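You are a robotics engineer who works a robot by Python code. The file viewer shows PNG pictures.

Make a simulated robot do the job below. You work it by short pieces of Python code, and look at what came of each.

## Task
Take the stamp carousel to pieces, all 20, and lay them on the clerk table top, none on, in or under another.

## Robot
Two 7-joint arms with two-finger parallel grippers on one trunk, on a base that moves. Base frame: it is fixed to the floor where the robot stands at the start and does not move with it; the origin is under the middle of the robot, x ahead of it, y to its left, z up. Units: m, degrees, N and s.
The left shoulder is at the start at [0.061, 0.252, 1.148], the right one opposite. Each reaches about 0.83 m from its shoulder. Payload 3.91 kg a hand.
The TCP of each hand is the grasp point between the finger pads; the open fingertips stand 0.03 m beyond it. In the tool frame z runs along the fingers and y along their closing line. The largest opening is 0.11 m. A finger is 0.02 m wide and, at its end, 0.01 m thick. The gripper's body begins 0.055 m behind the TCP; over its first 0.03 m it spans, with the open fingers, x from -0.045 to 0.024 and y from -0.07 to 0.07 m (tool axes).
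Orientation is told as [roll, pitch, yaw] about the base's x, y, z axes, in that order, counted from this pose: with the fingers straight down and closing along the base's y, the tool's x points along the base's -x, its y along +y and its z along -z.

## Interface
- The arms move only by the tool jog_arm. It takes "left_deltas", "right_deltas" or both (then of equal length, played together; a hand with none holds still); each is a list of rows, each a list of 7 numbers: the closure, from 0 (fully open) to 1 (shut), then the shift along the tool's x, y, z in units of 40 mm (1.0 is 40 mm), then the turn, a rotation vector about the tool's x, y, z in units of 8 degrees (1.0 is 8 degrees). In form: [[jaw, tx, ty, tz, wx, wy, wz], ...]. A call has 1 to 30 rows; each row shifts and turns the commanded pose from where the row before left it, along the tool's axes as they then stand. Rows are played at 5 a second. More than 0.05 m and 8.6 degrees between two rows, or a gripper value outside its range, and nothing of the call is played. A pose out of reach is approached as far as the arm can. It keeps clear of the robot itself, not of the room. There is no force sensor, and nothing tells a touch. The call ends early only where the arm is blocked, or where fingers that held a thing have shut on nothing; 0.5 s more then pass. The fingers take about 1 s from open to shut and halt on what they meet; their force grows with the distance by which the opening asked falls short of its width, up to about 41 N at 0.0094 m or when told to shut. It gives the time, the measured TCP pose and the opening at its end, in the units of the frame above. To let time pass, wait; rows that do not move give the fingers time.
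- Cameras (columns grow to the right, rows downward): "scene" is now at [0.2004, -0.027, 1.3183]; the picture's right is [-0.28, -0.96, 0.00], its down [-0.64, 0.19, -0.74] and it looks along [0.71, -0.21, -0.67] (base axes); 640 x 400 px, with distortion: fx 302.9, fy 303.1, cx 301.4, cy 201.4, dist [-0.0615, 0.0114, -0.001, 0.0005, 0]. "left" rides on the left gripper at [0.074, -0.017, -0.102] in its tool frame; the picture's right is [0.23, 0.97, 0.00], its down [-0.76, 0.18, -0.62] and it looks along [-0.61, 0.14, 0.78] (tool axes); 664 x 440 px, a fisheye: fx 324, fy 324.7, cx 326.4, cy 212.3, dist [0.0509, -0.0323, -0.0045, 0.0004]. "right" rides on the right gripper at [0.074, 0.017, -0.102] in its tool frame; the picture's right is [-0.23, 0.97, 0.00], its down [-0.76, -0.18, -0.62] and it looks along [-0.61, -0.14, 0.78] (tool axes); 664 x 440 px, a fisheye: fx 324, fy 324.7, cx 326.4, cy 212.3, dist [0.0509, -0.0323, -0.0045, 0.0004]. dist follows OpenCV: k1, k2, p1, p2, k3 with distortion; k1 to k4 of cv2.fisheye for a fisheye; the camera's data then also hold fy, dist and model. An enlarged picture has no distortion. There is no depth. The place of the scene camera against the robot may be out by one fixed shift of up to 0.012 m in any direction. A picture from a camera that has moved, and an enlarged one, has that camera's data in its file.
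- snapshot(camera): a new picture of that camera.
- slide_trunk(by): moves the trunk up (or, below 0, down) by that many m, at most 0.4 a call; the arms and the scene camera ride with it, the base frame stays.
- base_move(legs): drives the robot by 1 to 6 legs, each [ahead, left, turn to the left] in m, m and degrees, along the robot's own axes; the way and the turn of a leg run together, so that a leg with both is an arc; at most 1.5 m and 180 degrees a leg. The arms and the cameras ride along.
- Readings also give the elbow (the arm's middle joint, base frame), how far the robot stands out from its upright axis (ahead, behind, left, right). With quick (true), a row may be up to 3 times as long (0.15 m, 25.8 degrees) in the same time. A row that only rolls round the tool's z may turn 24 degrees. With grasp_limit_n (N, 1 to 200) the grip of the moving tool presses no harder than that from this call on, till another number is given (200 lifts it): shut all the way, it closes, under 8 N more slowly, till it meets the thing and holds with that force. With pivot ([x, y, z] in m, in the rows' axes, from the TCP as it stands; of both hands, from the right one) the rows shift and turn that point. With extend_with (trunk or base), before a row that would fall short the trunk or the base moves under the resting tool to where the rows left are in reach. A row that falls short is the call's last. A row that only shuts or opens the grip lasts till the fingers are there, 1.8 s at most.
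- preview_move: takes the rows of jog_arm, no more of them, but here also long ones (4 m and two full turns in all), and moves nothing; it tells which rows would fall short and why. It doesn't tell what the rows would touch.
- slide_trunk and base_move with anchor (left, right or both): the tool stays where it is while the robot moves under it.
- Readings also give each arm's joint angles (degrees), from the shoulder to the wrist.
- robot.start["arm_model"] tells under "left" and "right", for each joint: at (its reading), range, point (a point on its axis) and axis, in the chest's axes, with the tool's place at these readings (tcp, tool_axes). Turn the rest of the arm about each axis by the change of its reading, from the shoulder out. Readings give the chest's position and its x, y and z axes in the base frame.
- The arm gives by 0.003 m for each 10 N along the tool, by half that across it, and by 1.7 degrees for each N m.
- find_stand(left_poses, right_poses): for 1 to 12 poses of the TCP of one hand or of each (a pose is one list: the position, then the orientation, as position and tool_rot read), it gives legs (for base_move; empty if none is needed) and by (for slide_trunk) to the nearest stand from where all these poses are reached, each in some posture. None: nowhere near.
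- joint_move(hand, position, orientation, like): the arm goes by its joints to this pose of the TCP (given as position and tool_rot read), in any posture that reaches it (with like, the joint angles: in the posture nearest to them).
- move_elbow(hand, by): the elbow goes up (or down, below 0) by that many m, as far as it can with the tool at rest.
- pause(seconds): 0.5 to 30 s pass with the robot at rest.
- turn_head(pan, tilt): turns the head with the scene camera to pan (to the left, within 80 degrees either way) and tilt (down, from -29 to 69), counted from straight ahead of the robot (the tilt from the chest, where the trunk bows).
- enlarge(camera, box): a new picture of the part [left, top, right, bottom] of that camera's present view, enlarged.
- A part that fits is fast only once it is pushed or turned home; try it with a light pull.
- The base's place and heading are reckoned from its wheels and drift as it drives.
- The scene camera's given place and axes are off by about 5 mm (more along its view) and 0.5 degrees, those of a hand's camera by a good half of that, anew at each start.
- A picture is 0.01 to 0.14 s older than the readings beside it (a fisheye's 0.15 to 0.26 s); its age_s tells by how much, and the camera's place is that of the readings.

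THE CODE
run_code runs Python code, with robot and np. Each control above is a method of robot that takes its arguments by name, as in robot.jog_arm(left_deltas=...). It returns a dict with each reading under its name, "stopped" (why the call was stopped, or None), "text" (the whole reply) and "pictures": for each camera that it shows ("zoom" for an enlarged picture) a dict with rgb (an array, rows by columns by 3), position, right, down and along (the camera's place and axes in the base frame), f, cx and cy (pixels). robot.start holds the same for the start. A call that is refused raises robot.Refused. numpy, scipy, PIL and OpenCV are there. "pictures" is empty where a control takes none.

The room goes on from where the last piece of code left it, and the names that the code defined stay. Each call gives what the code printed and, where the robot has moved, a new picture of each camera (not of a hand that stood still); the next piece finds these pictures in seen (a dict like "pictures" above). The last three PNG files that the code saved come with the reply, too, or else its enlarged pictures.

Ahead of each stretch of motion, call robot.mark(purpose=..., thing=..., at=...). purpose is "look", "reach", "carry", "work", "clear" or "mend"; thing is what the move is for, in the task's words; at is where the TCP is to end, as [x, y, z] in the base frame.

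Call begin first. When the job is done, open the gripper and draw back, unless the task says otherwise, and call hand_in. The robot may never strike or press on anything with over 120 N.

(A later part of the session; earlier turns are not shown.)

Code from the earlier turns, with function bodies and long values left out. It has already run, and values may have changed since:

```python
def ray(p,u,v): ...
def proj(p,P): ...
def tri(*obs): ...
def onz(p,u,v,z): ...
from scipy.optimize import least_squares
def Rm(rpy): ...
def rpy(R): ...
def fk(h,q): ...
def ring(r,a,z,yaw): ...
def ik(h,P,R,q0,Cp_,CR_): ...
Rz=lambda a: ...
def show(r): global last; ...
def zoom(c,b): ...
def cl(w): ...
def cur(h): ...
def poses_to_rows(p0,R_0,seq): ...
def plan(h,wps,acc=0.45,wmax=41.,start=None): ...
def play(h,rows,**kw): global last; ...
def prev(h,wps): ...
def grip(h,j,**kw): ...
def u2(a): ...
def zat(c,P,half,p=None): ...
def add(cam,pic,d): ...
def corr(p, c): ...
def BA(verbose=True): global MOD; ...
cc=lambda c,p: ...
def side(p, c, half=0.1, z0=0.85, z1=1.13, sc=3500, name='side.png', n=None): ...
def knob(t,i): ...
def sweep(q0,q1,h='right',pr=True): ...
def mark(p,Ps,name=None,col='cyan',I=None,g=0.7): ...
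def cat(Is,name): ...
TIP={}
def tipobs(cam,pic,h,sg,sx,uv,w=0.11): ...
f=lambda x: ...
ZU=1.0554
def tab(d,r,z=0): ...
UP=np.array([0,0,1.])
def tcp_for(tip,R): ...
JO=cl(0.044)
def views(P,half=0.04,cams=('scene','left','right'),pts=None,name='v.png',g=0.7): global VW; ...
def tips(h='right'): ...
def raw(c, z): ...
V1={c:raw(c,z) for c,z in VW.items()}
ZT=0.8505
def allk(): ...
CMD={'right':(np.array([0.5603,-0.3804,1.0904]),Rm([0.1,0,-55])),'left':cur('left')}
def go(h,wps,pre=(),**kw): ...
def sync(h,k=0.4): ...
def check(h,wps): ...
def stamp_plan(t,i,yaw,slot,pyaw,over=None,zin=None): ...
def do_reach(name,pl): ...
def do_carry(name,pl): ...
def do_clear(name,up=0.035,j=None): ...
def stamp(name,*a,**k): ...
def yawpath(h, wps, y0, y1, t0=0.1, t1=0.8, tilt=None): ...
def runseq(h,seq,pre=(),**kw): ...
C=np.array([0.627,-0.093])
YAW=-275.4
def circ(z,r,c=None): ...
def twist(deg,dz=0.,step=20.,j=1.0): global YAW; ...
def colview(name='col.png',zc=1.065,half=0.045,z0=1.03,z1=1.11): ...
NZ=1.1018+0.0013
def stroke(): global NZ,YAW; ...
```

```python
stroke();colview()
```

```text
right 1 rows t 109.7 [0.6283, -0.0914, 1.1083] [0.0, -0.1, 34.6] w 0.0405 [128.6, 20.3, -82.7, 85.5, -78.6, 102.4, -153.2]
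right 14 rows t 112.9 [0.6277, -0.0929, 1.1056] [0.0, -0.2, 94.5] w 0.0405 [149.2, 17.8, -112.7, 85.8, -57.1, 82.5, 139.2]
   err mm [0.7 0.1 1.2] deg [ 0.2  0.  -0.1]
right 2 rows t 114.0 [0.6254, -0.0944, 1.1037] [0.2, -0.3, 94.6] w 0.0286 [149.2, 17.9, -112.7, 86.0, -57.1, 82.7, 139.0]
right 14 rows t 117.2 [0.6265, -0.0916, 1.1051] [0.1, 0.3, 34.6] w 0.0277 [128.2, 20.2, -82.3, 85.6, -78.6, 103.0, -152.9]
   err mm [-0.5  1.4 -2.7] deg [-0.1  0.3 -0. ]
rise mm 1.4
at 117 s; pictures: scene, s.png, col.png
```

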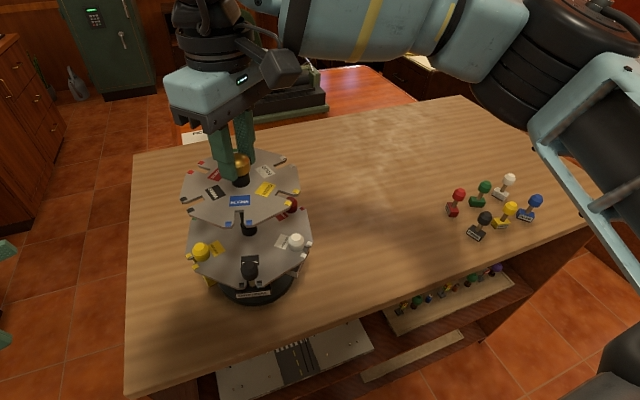

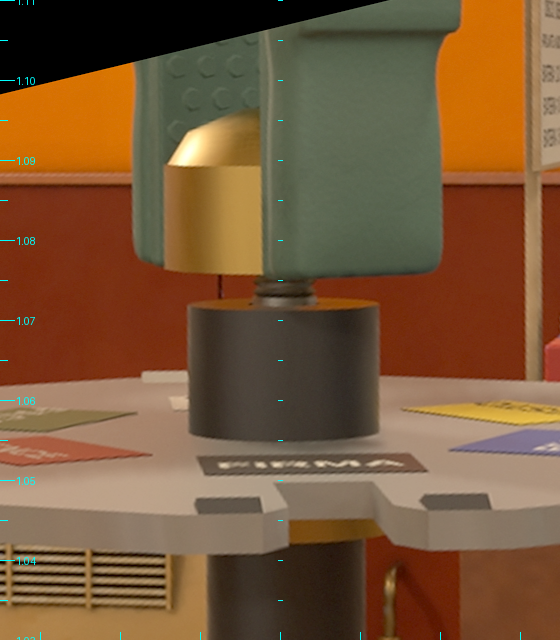

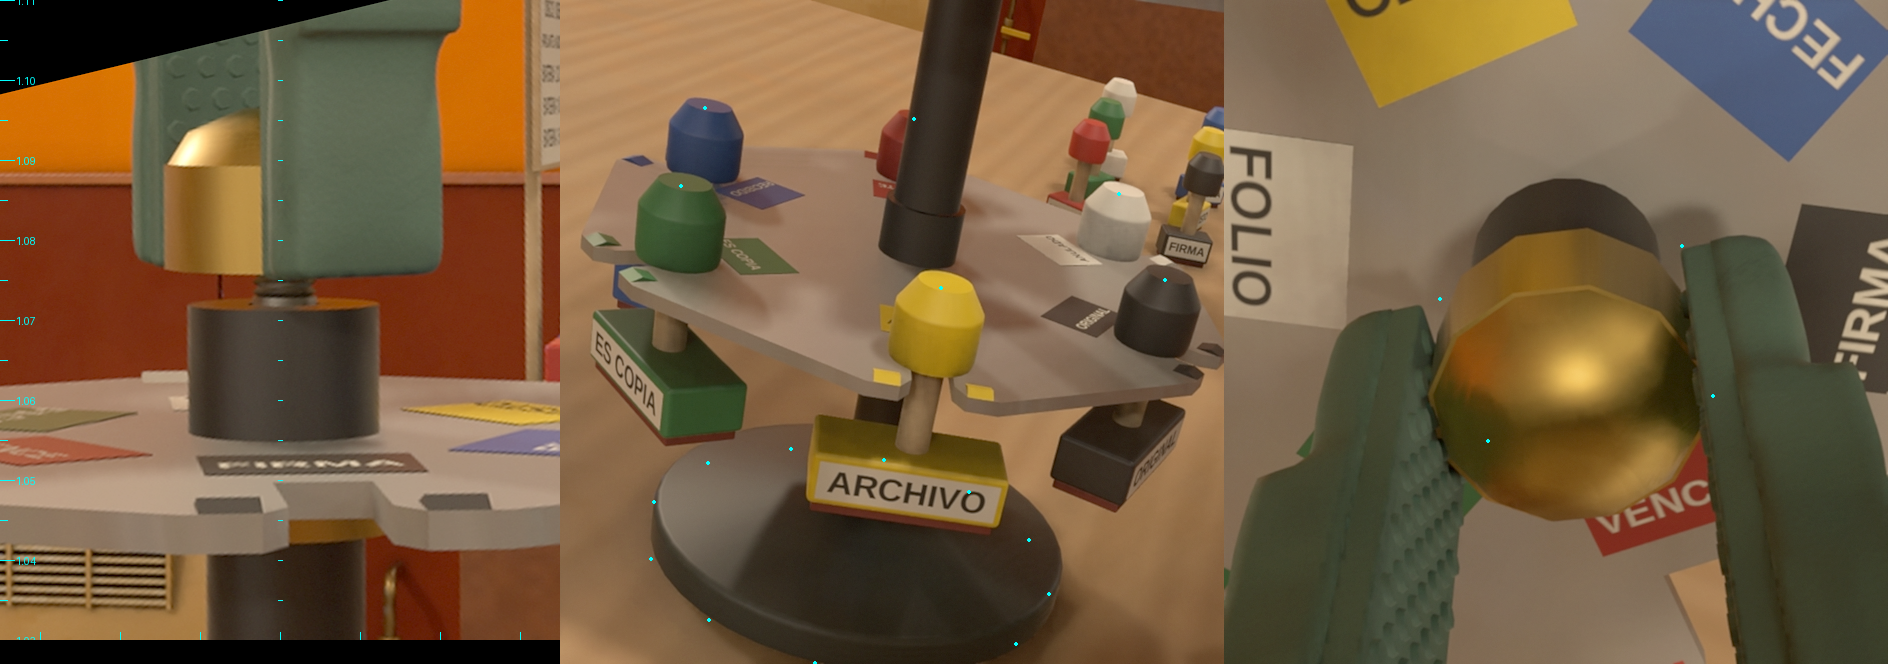

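```python
NZ=1.1018+0.0031
stroke();NZ-=0.0002;colview()
```

```text
right 1 rows t 117.7 [0.6281, -0.0932, 1.1075] [-0.3, 0.2, 34.8] w 0.0399 [128.5, 20.2, -82.4, 85.6, -78.8, 103.1, -153.1]
right 14 rows t 120.9 [0.6261, -0.0941, 1.1066] [-0.1, 0.1, 94.6] w 0.0399 [149.0, 17.8, -112.4, 85.8, -57.6, 82.9, 139.3]
   err mm [-0.9 -1.1  1.7] deg [-0.1 -0.1  0. ]
right 2 rows t 122.0 [0.6244, -0.0923, 1.1043] [0.2, 0.3, 94.6] w 0.0288 [148.9, 17.7, -112.4, 85.9, -57.5, 83.1, 139.4]
right 14 rows t 125.2 [0.6251, -0.093, 1.1055] [0.1, 0.3, 34.7] w 0.0287 [128.2, 20.3, -82.2, 85.8, -78.7, 103.0, -152.9]
   err mm [-1.9  0.  -2.9] deg [-0.1  0.3  0.1]
rise mm 1.2
at 125 s; pictures: scene, s.png, col.png
```

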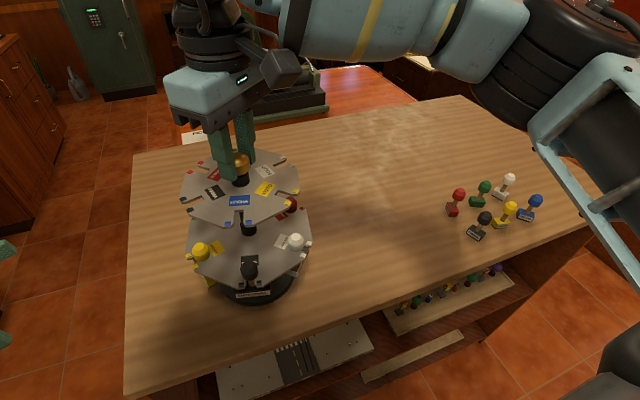

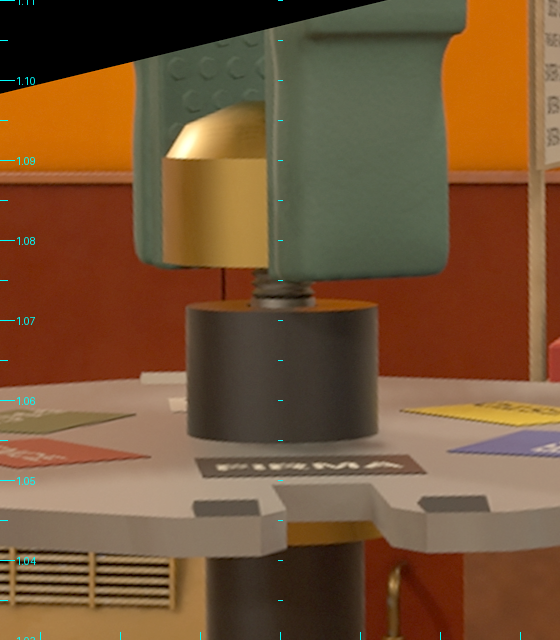

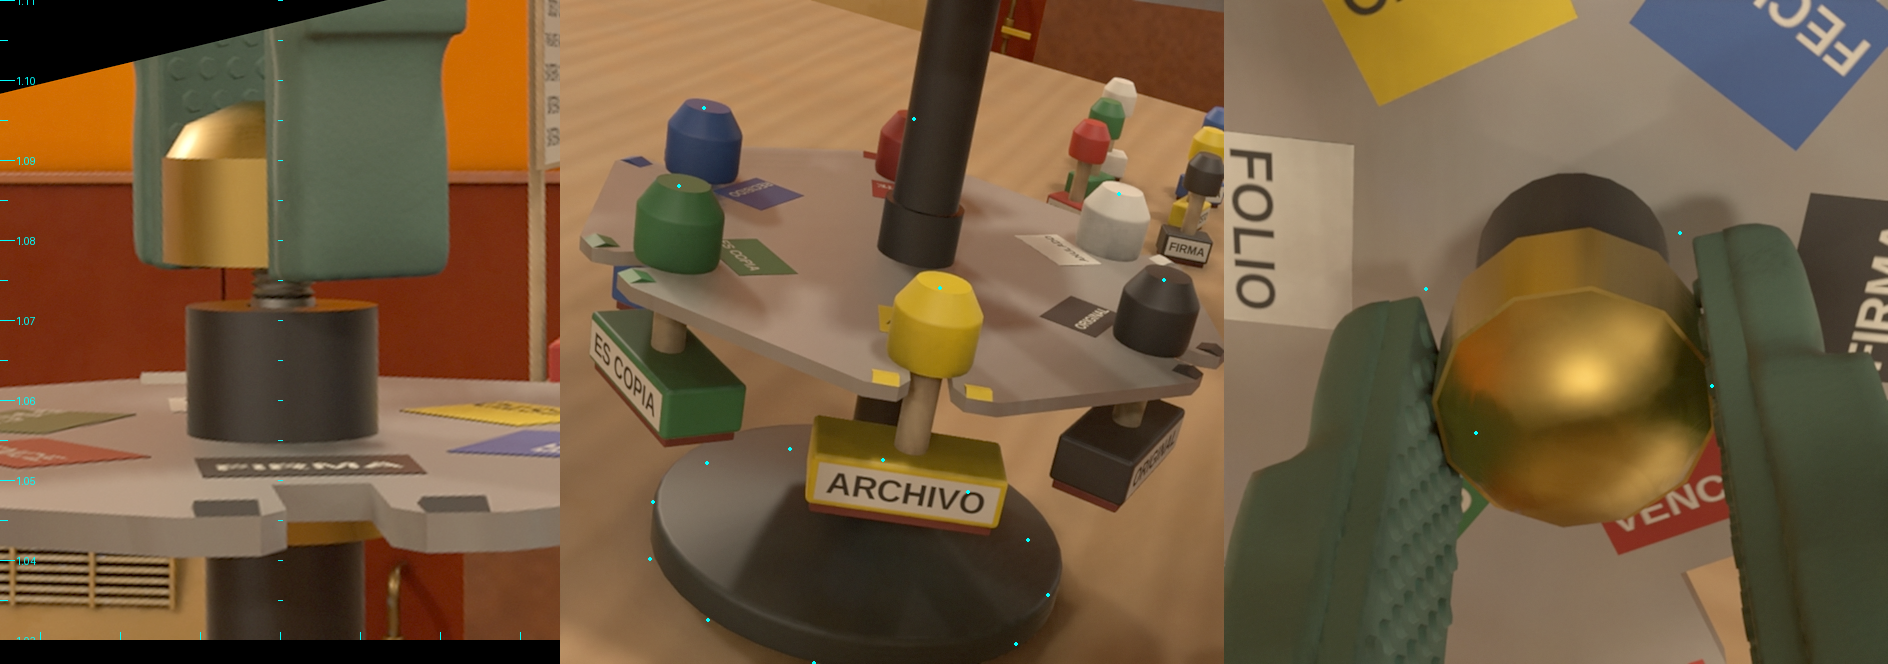

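```python
stroke();NZ-=0.0002;colview()
```

```text
right 1 rows t 125.8 [0.6277, -0.0924, 1.1065] [0.1, 0.2, 34.8] w 0.0398 [128.3, 20.0, -82.1, 85.1, -78.7, 103.3, -153.4]
right 14 rows t 129.0 [0.6264, -0.0923, 1.104] [0.1, -0.1, 94.5] w 0.0398 [148.5, 17.9, -111.7, 85.6, -57.9, 83.4, 139.4]
   err mm [-0.6  0.7 -1.9] deg [ 0.1  0.1 -0.1]
right 2 rows t 129.9 [0.6267, -0.0917, 1.1064] [0.4, 0.0, 94.6] w 0.0293 [148.5, 17.8, -111.6, 85.4, -57.7, 83.8, 139.3]
right 14 rows t 133.1 [0.6253, -0.0923, 1.1107] [0.3, 0.5, 34.8] w 0.0292 [128.4, 20.0, -82.1, 85.0, -78.4, 103.4, -153.3]
   err mm [-1.7  0.7  1.3] deg [-0.   0.6  0.2]
rise mm 4.3
at 133 s; pictures: scene, right, s.png, col.png
```

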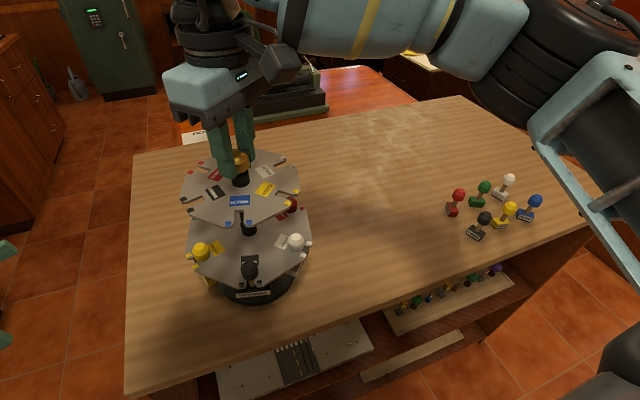

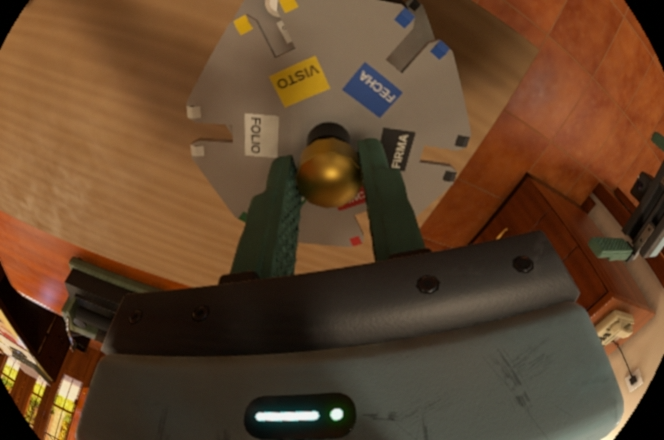

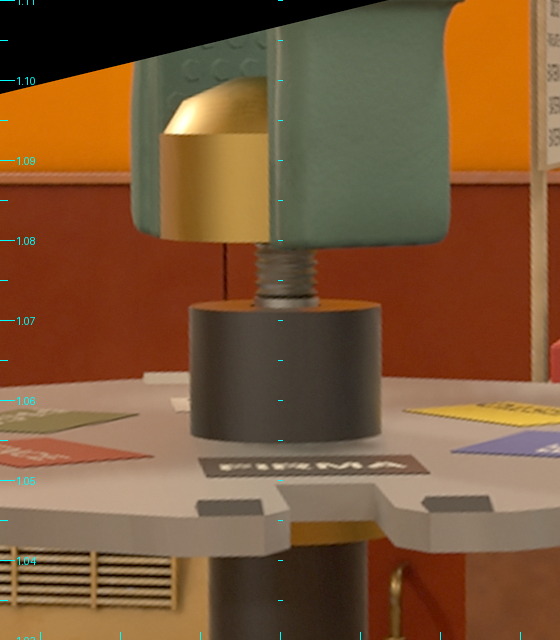

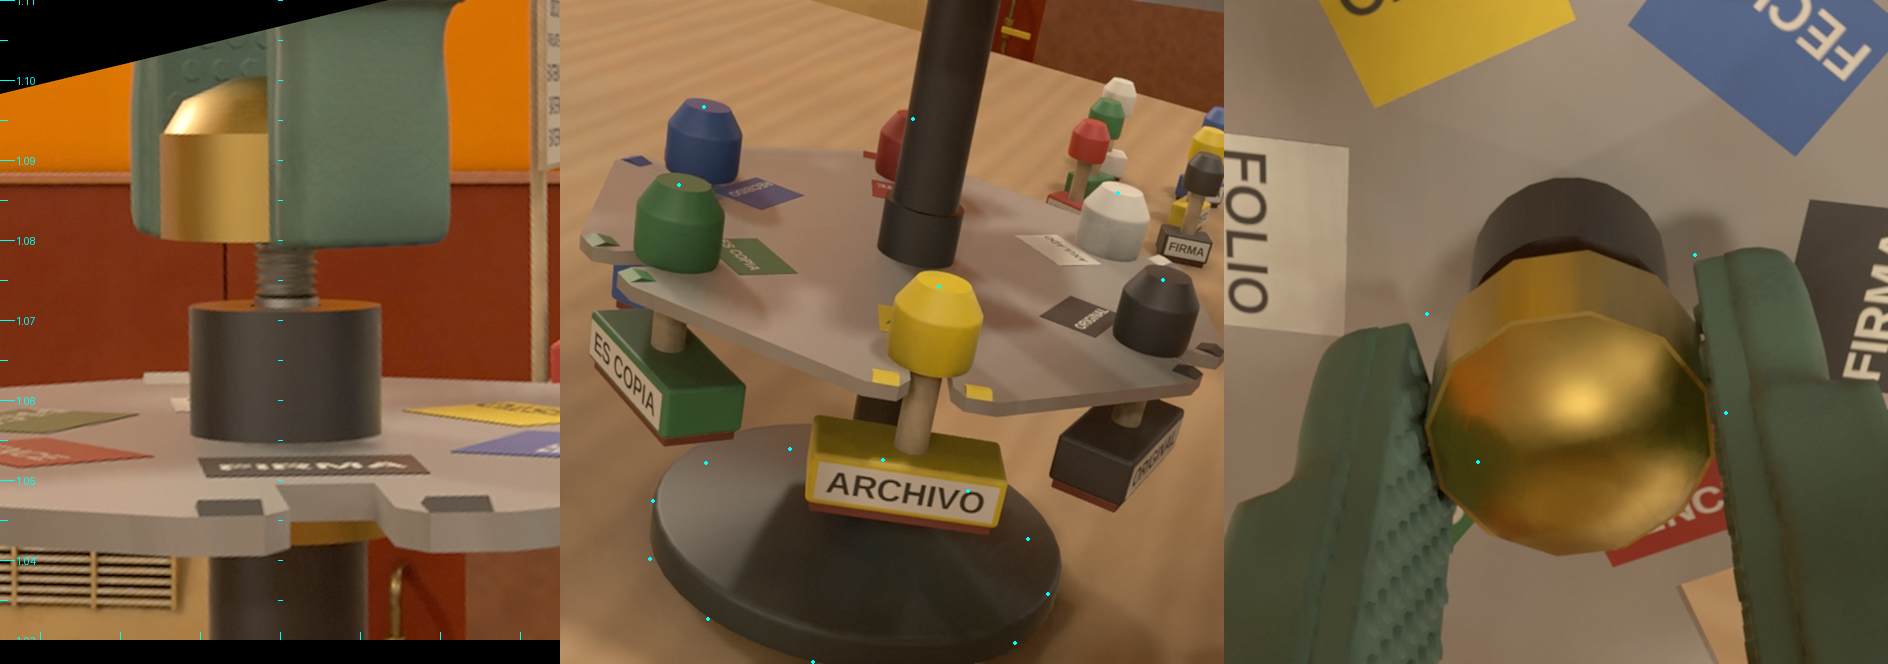

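```python
sync('right',0.4)
p0=CMD['right'][0];Pp=tab(0.06,0.858,ZT+0.0302)
w=[dict(p=p0+0.012*UP,v=0.03),dict(p=p0+0.04*UP,v=0.12,r=0.02),dict(p=[0.58,-0.26,1.125],R=None,r=0.05),dict(p=Pp+0.125*UP,R=Rm([0,0,-85]),r=0.035),dict(p=Pp+0.012*UP,v=0.16),dict(p=Pp,v=0.03)]
check('right',w)
robot.mark(purpose='carry',thing='cap nut of the carousel',at=[float(x) for x in Pp])
r=go('right',w)
views(Pp-0.02*UP,0.04,pts=tips())
cat([side(cc('left',zat('left',[*C,1.065],0.045)),C,0.035,1.03,1.11,8000,'/tmp/s.png'),mark(cc('scene',zat('scene',[*C,1.06],0.05)),circ(1.071,0.012))],'col.png')
```

```text
right 26 rows t 138.6 [0.4755, -0.718, 0.8815] [0.2, 0.0, -85.0] w 0.0292 [108.7, 77.4, -97.3, 55.6, -83.1, 77.5, -123.2]
   err mm [ 3.  -0.2  0.8] deg [ 0.  -0.2 -0. ]
at 139 s; pictures: scene, right, v.png, s.png, col.png
```

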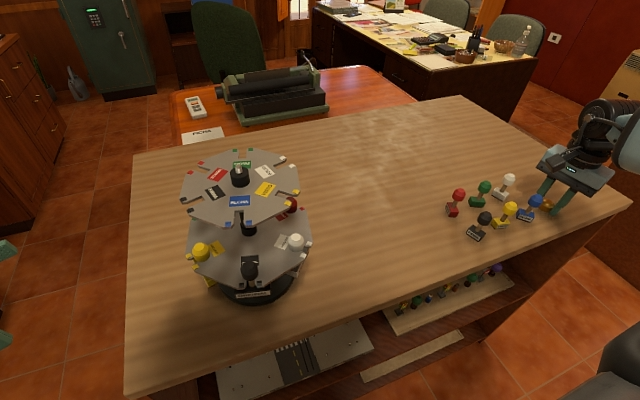

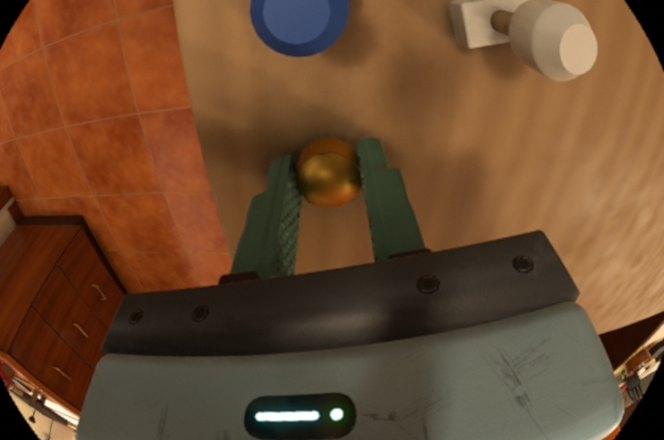

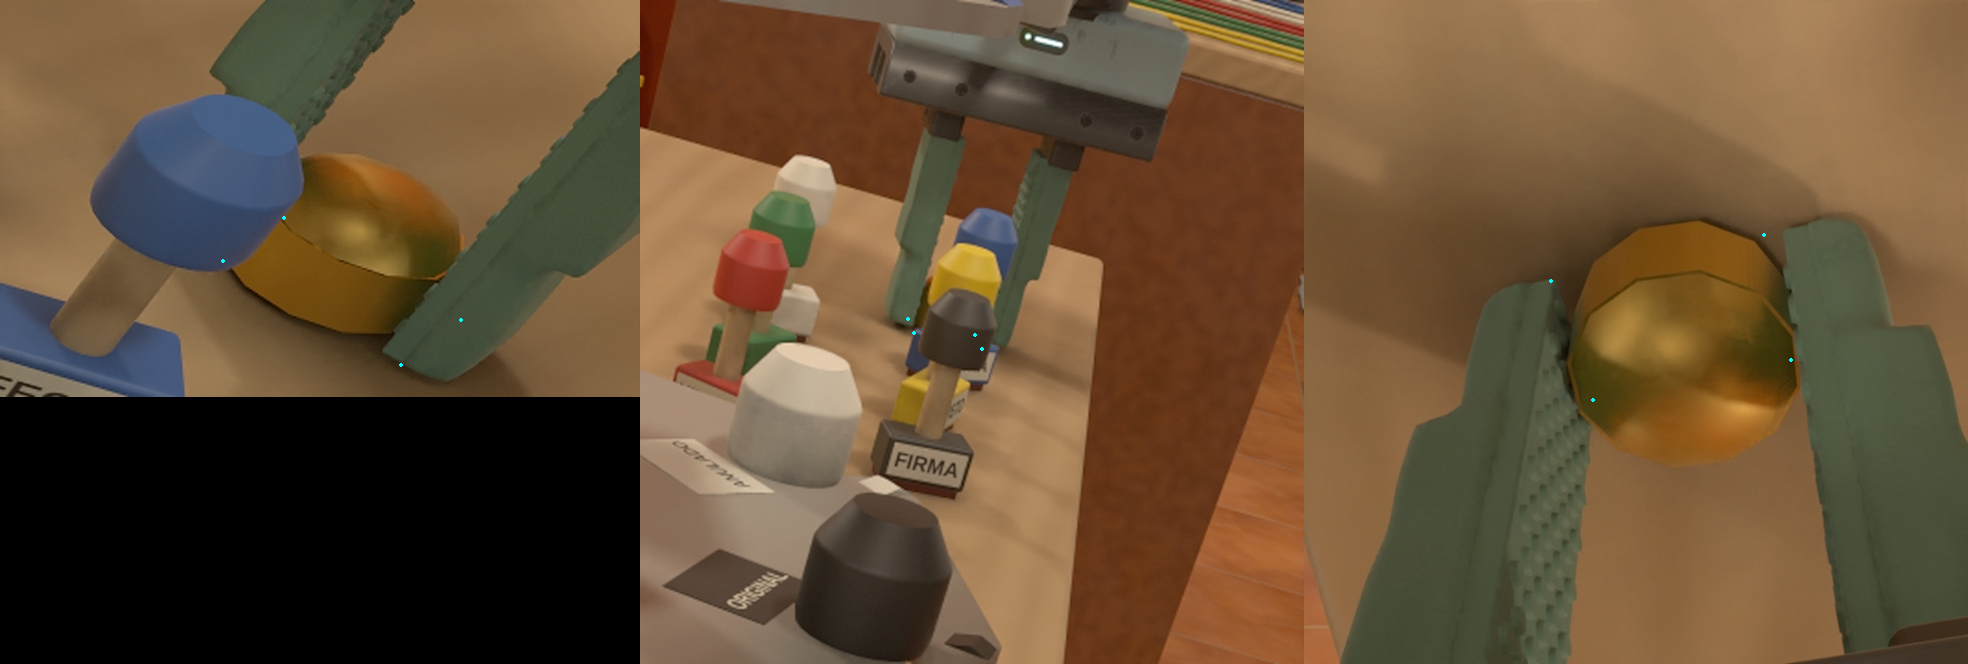

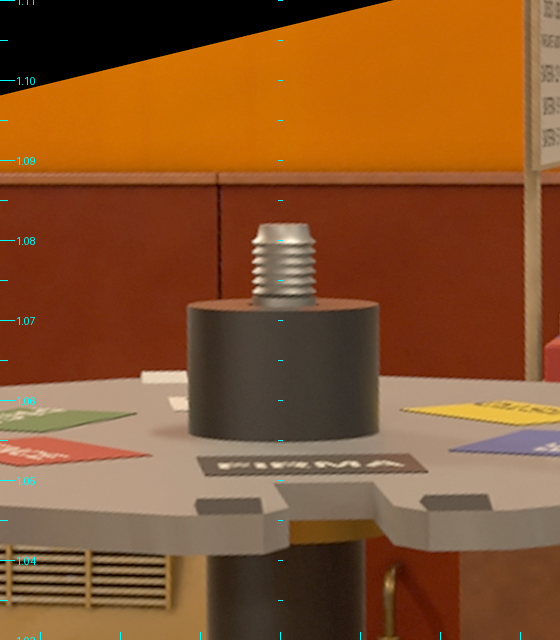

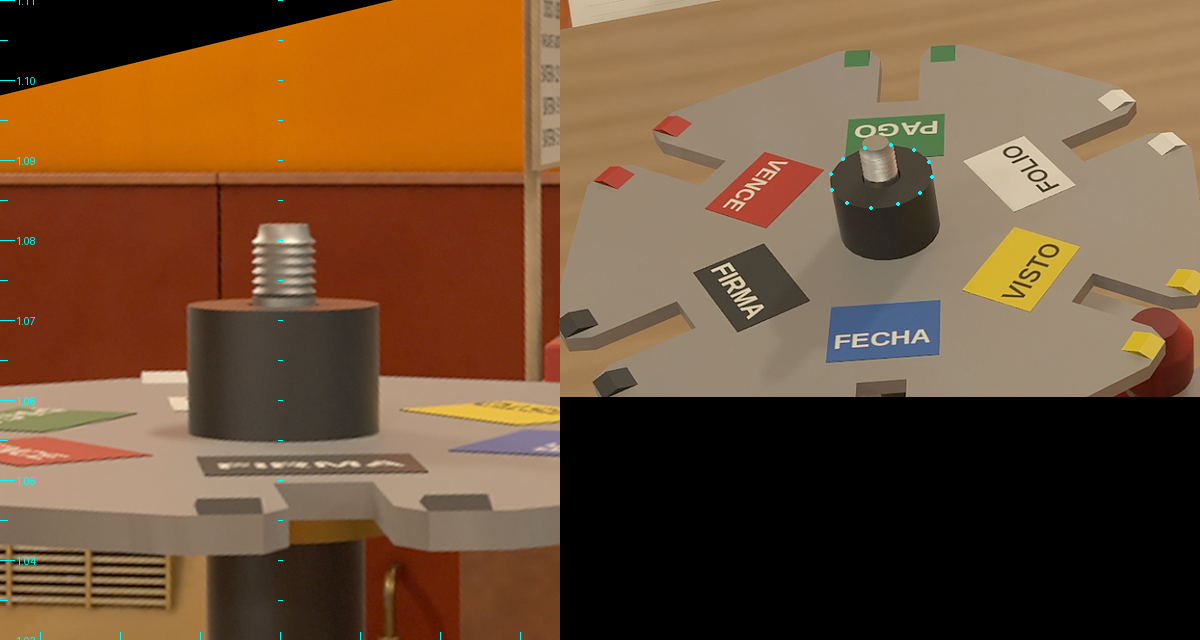

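```python
do_clear('cap nut of the carousel',up=0.08,j=cl(0.046))
def reach_axis(name,z,yaw,j=JO,zin=1.135,vd=0.09,extra=()):
    p0=CMD['right'][0];G=np.r_[C,z];d=G[:2]-p0[:2]
    ts=[x for x in np.linspace(0,1,100) if np.linalg.norm(p0[:2]+x*d-C)<0.12]
    w=[dict(p=p0+0.018*UP,R=CMD['right'][1],r=0.017),dict(p=[*(p0[:2]+ts[0]*d),zin],R=None,r=0.05),dict(p=[*C,zin],R=Rm([0,0,yaw]),j=j,r=0.02),dict(p=G,v=vd)]
    check('right',w+list(extra))
    robot.mark(purpose='reach',thing=name,at=[float(x) for x in G]);go('right',w);sync('right',0.4);return G
PT=tab(0.25,0.62,ZT+0.0045+0.032)
G=reach_axis('upper tier of the carousel',ZU+0.0325,-80,extra=[dict(p=[*C,1.14]),dict(p=PT+0.12*UP),dict(p=PT)])
views([*C,1.065],0.035,pts=tips()+circ(1.071,0.012))
```

```text
right 6 rows t 140.4 [0.4736, -0.7183, 0.9601] [0.2, 0.0, -85.0] w 0.0463 [117.3, 79.6, -91.9, 58.3, -89.5, 89.8, -122.0]
   err mm [ 1.1 -0.5 -0.6] deg [ 0.  -0.2  0. ]
right 21 rows t 145.1 [0.6297, -0.0927, 1.0862] [0.1, 0.1, -80.0] w 0.0432 [130.3, 21.0, -88.4, 86.8, -76.7, 97.3, -38.9]
   err mm [ 2.7  0.3 -1.7] deg [ 0.1 -0.1 -0. ]
at 145 s; pictures: scene, right, v.png
```

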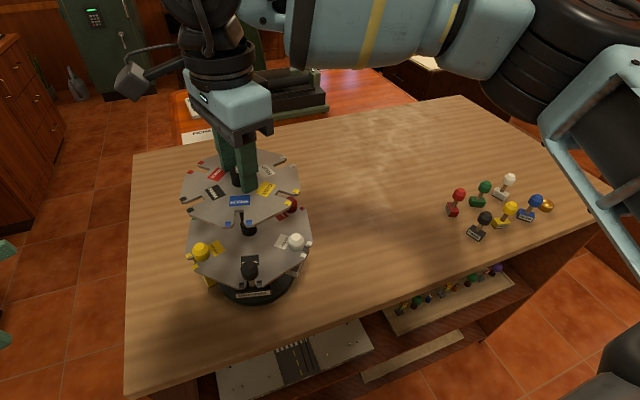

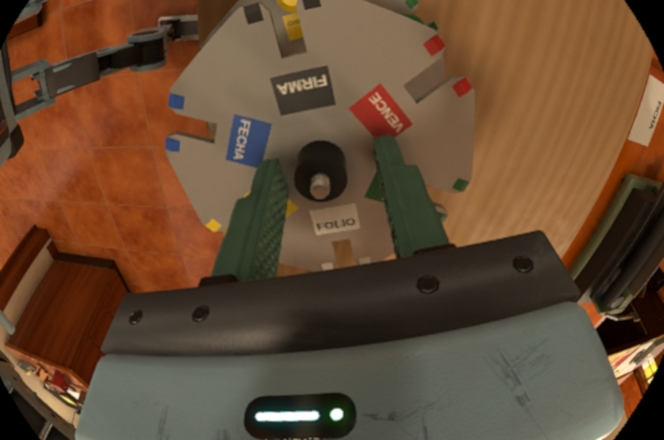

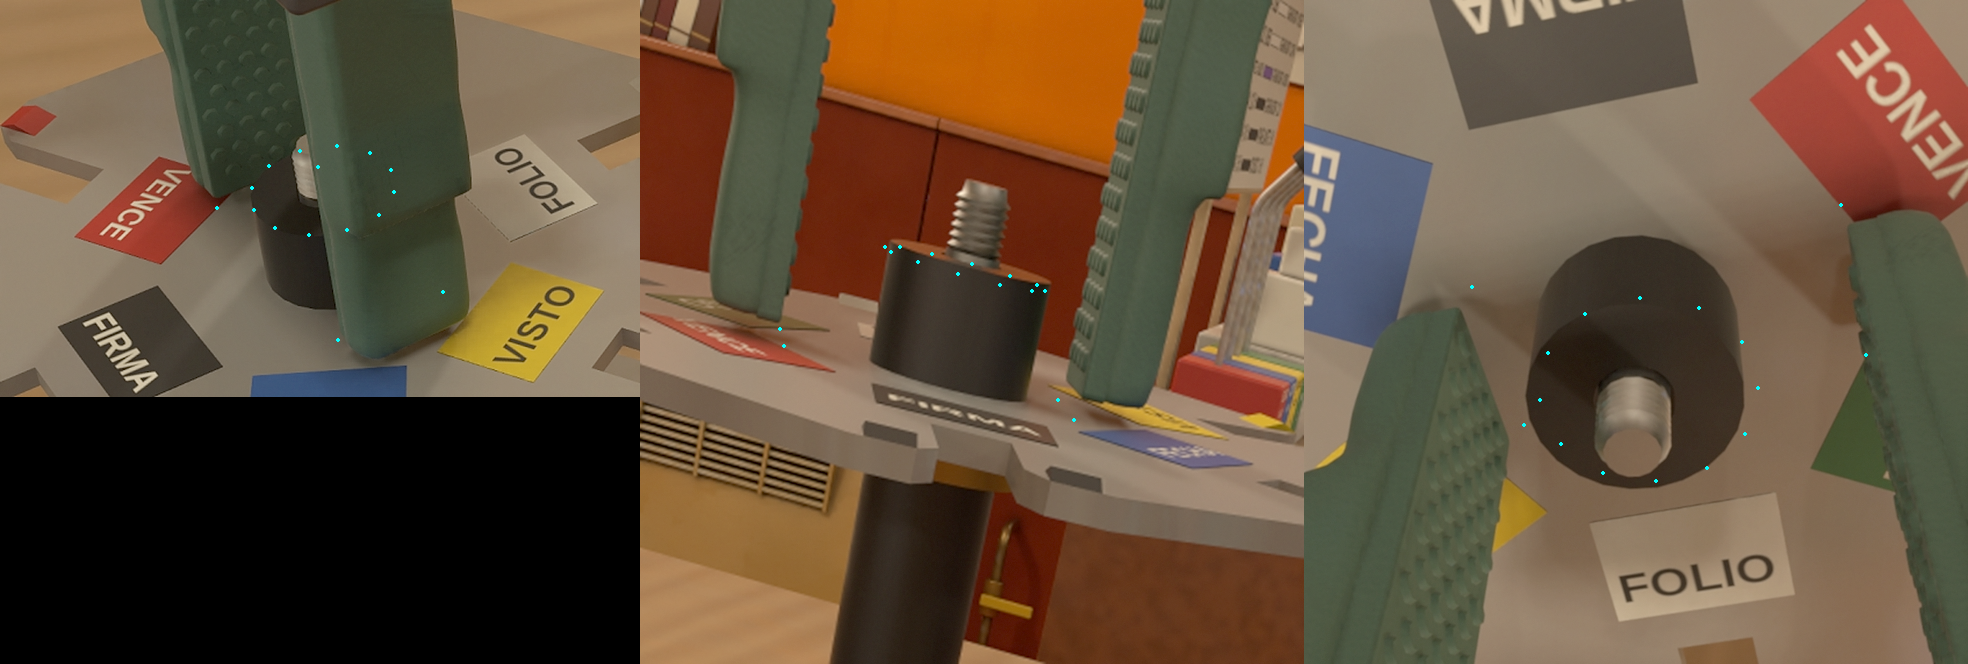

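```python
TC=np.zeros(6)
def toolpic(z,c=None):
    q=dict(z);q['position']=np.array([0.074,0.017,-0.102]);q['right']=np.array([-0.2281,0.9736,0]);q['down']=np.array([-0.7608,-0.1782,-0.624]);q['along']=np.array([-0.6076,-0.1423,0.7814])
    return corr(q,TC if c is None else c)
TOB=[(TIP['right',-1],0.11,-1,1,(343,240)),(TIP['right',-1],0.11,-1,-1,(433,412)),(TIP['right',1],0.11,1,1,(289,260)),(TIP['right',1],0.11,1,-1,(287,442)),
(VW['right'],0.0438,-1,1,(1462-1304,307)),(VW['right'],0.0438,-1,-1,(1510-1304,441)),(VW['right'],0.0438,1,1,(1846-1304,222)),
(V1['right'],0.0438,-1,1,(1451-1304,311)),(V1['right'],0.0438,-1,-1,(1494-1304,431)),(V1['right'],0.0438,1,1,(1798-1304,237))]
f=lambda x:np.r_[np.concatenate([(proj(toolpic(p,x[:6]),[sx*x[7],sg*(w/2+x[6]),x[8]])[0]-uv)/p['f']*0.15/0.0002 for p,w,sg,sx,uv in TOB]),x[:3]/0.003,x[3:6]/0.005,(x[8]-0.029)/0.001]
s=least_squares(f,[0,0,0,0,0,0,0.001,0.01,0.029],x_scale='jac');TC=s.x[:6];print(s.x*1000,np.round(s.fun,1))
def fitc(p,uvs,z):
    P=np.array([onz(p,u,v,z)[:2] for u,v in uvs]);s=least_squares(lambda x:np.linalg.norm(P-x[:2],axis=1)-x[2],[*P.mean(0),0.01]);return s.x
uv=[(u-1304,v) for u,v in [(1526,398),(1744,392),(1636,488),(1560,462),(1712,462),(1636,303)]]
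for z in(0.013,0.016,0.019): print(z,fitc(toolpic(VW['right']),uv,z)*1000)
print(CMD['right'][0])
```

```text
[-0.8692 -0.3596 -2.2798  0.7684 -0.8017 -0.8821  0.474   9.6821 29.173 ] [-0.4  0.  -0.  -0.1 -0.4 -0.   0.1 -0.6 -1.4 -0.3 -0.2  0.6  1.3  1.2  0.5 -0.6  1.5 -0.4 -0.9  0.  -0.3 -0.1 -0.8  0.2 -0.2 -0.2  0.2]
0.013 [ 2.8596 -3.1027 11.5592]
0.016 [ 0.9807 -3.6084 11.8567]
0.019 [-0.8981 -4.114  12.1542]
[ 0.6281 -0.0929  1.0872]
at 145 s; pictures: none, as the robot has not moved
```

```python
def centre_close(dx,dy,dz,wpre,N,anchor=True):
    r=play('right',[[cl(wpre),dx/0.04,dy/0.04,dz/0.04,0,0,0],[1,0,0,0,0,0,0]],grasp_limit_n=N)
    p,R=CMD['right'];p=p+R@[dx,dy,dz];print('  cmd',p)
    if anchor: p[:2]=0.3*p[:2]+0.7*C
    CMD['right']=(p,R);return r
r=centre_close(0.0005,-0.0035,0,0.036,20)
assert 0.0205<r['right_grip_width']<0.025
GZ=CMD['right'][0][2]
robot.mark(purpose='carry',thing='upper tier of the carousel',at=[float(x) for x in PT])
p0=CMD['right'][0]
r=go('right',[dict(p=p0+0.043*UP,v=0.05)])
cat([side(cc('left',zat('left',[*C,1.08],0.06)),C,0.045,1.03,1.125,7000,'/tmp/s.png'),mark(cc('scene',zat('scene',[*C,1.07],0.06)),circ(1.051,0.012))],'col.png')
```

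```text
right 2 rows t 146.3 [0.6255, -0.0923, 1.0888] [0.0, -0.2, -80.0] w 0.0236 [130.5, 21.2, -88.4, 87.6, -76.5, 97.6, -38.2]
  cmd [ 0.6245 -0.093   1.0872]
right 5 rows t 147.7 [0.6267, -0.0925, 1.1309] [-0.1, -0.2, -80.0] w 0.0235 [133.8, 19.7, -86.1, 83.5, -73.9, 101.8, -39.7]
   err mm [0.4 0.5 0.7] deg [-0.3  0.1 -0. ]
at 148 s; pictures: scene, right, s.png, col.png
```

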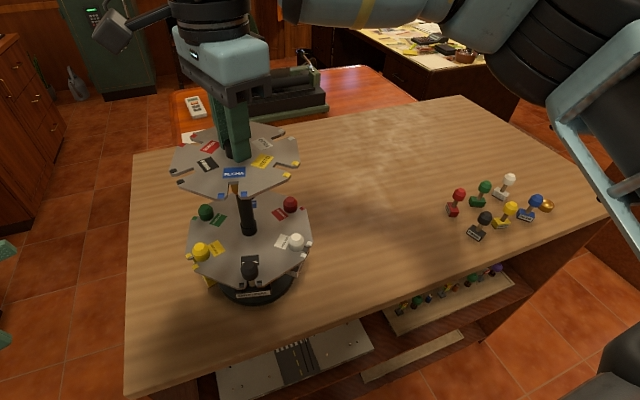

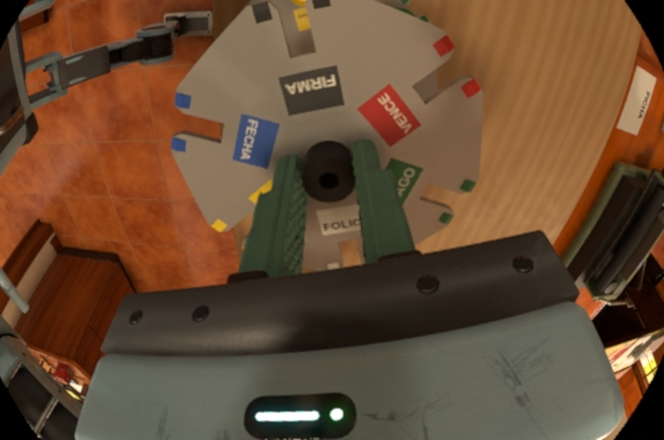

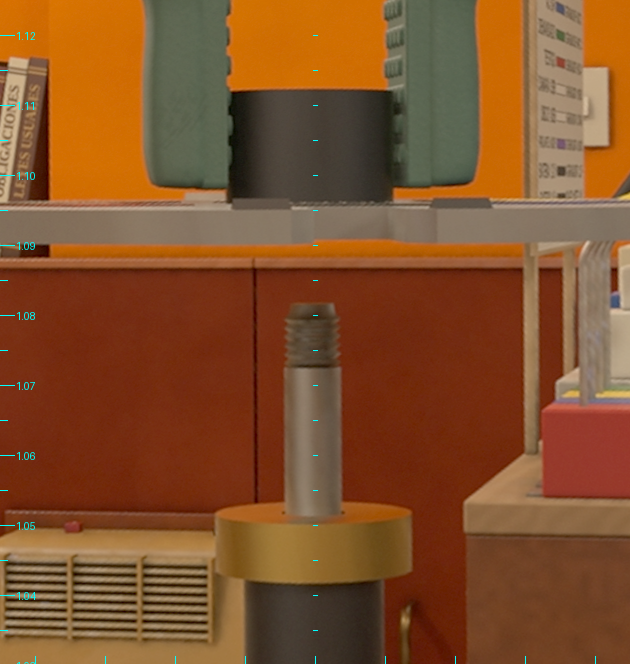

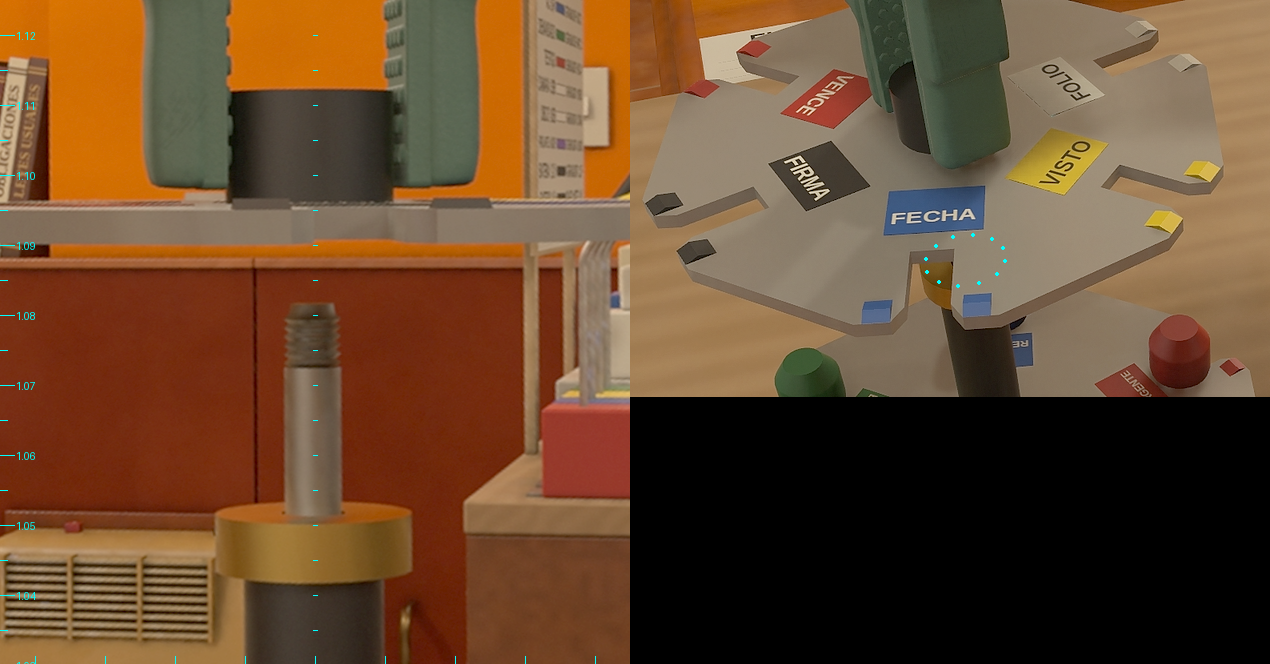

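```python
sync('right',0.3)
PT=tab(0.256,0.62,ZT+0.0365)
w=[dict(p=[0.648,-0.205,1.15],v=0.2,r=0.05),dict(p=PT+0.12*UP,r=0.04),dict(p=PT+0.013*UP,v=0.15),dict(p=PT,v=0.03)]
check('right',w)
robot.mark(purpose='carry',thing='upper tier of the carousel',at=[float(x) for x in PT])
r=go('right',w)
views(PT-0.03*UP,0.075,pts=tips())
cat([side(cc('left',zat('left',[*C,1.02],0.08)),C,0.045,0.95,1.09,4700,'/tmp/s.png'),mark(cc('scene',zat('scene',[*C,1.0],0.09)),circ(1.051,0.014)+allk()[6:])],'col.png')
```

```text
right 18 rows t 151.7 [0.6965, -0.5043, 0.8875] [-0.1, -0.2, -80.0] w 0.0235 [110.4, 43.5, -95.2, 45.8, -86.8, 81.1, -103.6]
   err mm [0.1 1.6 0.5] deg [-0.2  0.1 -0. ]
at 152 s; pictures: scene, right, v.png, s.png, col.png
```

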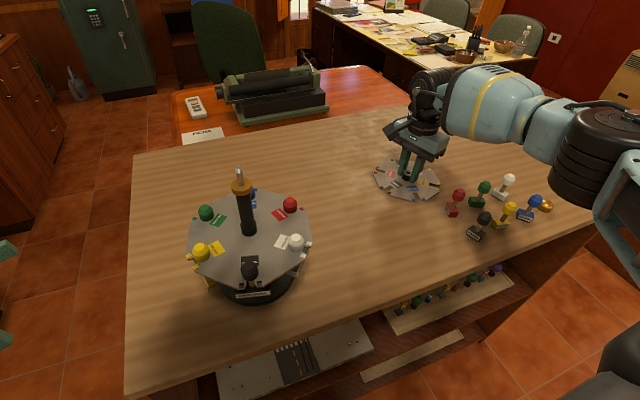

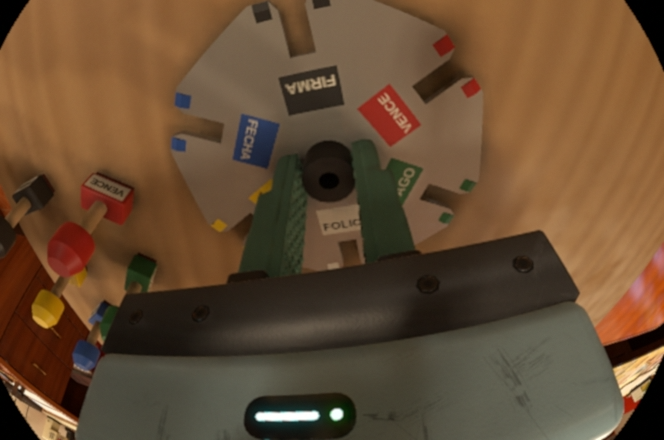

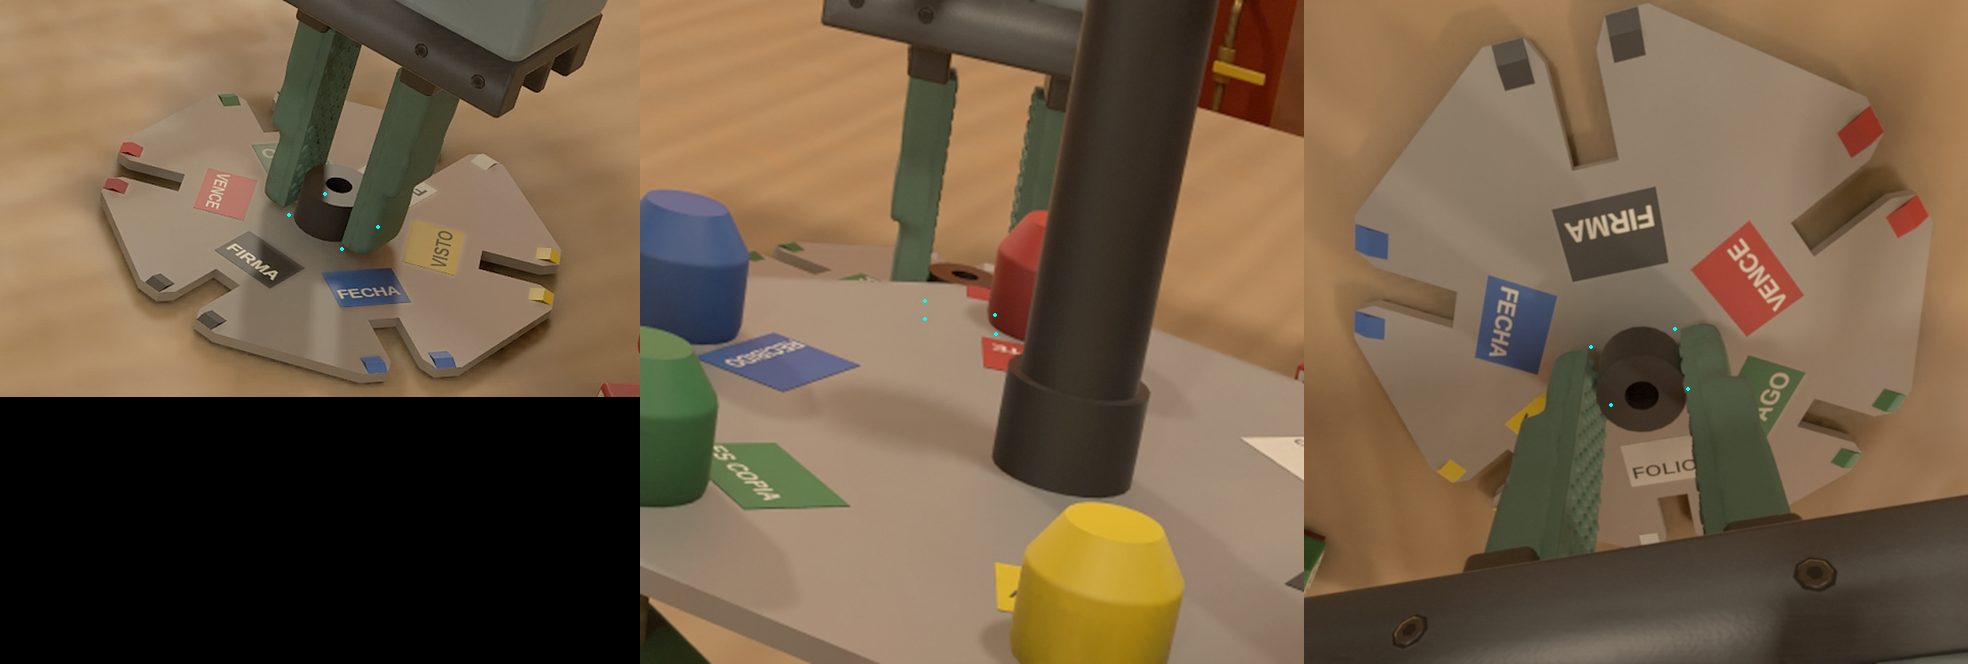

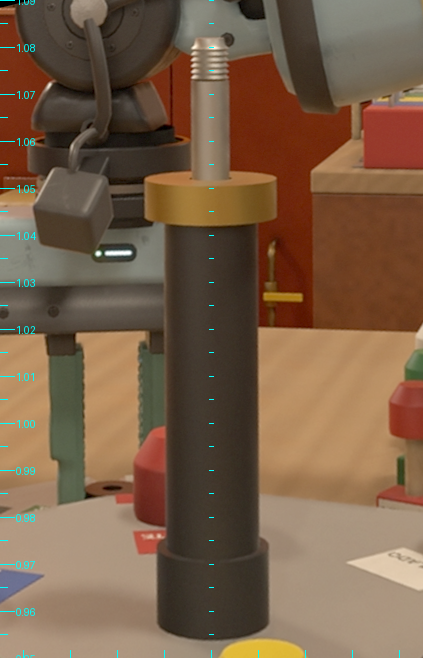

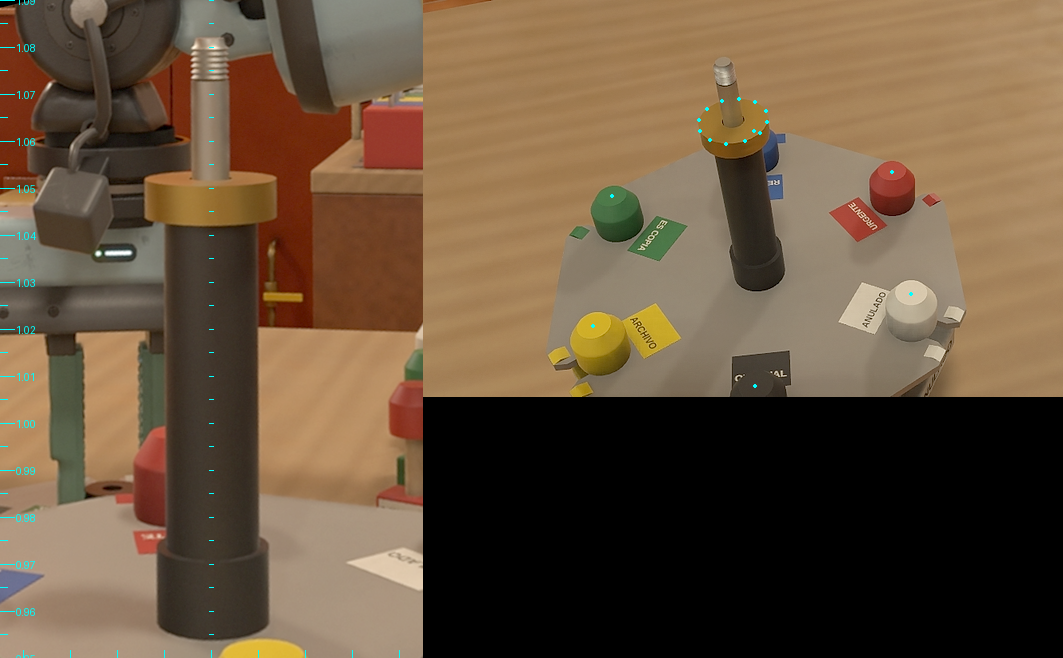

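```python
do_clear('upper tier of the carousel',up=0.03)
G=reach_axis('upper brass ring of the carousel',1.0726,-80,j=cl(0.046),vd=0.07)
views([*C,1.05],0.035,pts=tips()+circ(1.051,0.014))
def toolmark(z,rad,zz,name='t.png'):
    return mark(toolpic(z),[rad*u2(a)+zz*UP for a in range(0,360,20)]+[zz*UP],col='lime')
cat([side(cc('left',zat('left',[*C,1.055],0.045)),C,0.04,1.025,1.095,9000,'/tmp/s.png'),toolmark(VW['right'],0.014,1.0726-1.051)],'col.png')
```

```text
right 4 rows t 153.1 [0.6964, -0.5058, 0.9176] [0.0, -0.2, -80.0] w 0.0436 [113.3, 44.3, -94.8, 46.9, -87.0, 84.2, -103.2]
   err mm [-0.   0.1  0.6] deg [-0.2 -0.   0. ]
right 18 rows t 157.1 [0.6242, -0.0932, 1.0734] [0.3, -0.1, -80.0] w 0.0466 [130.6, 21.9, -91.0, 89.2, -76.4, 94.5, -37.9]
   err mm [-2.8 -0.2  0.8] deg [-0.  -0.3  0. ]
at 157 s; pictures: scene, right, v.png, s.png, col.png
```

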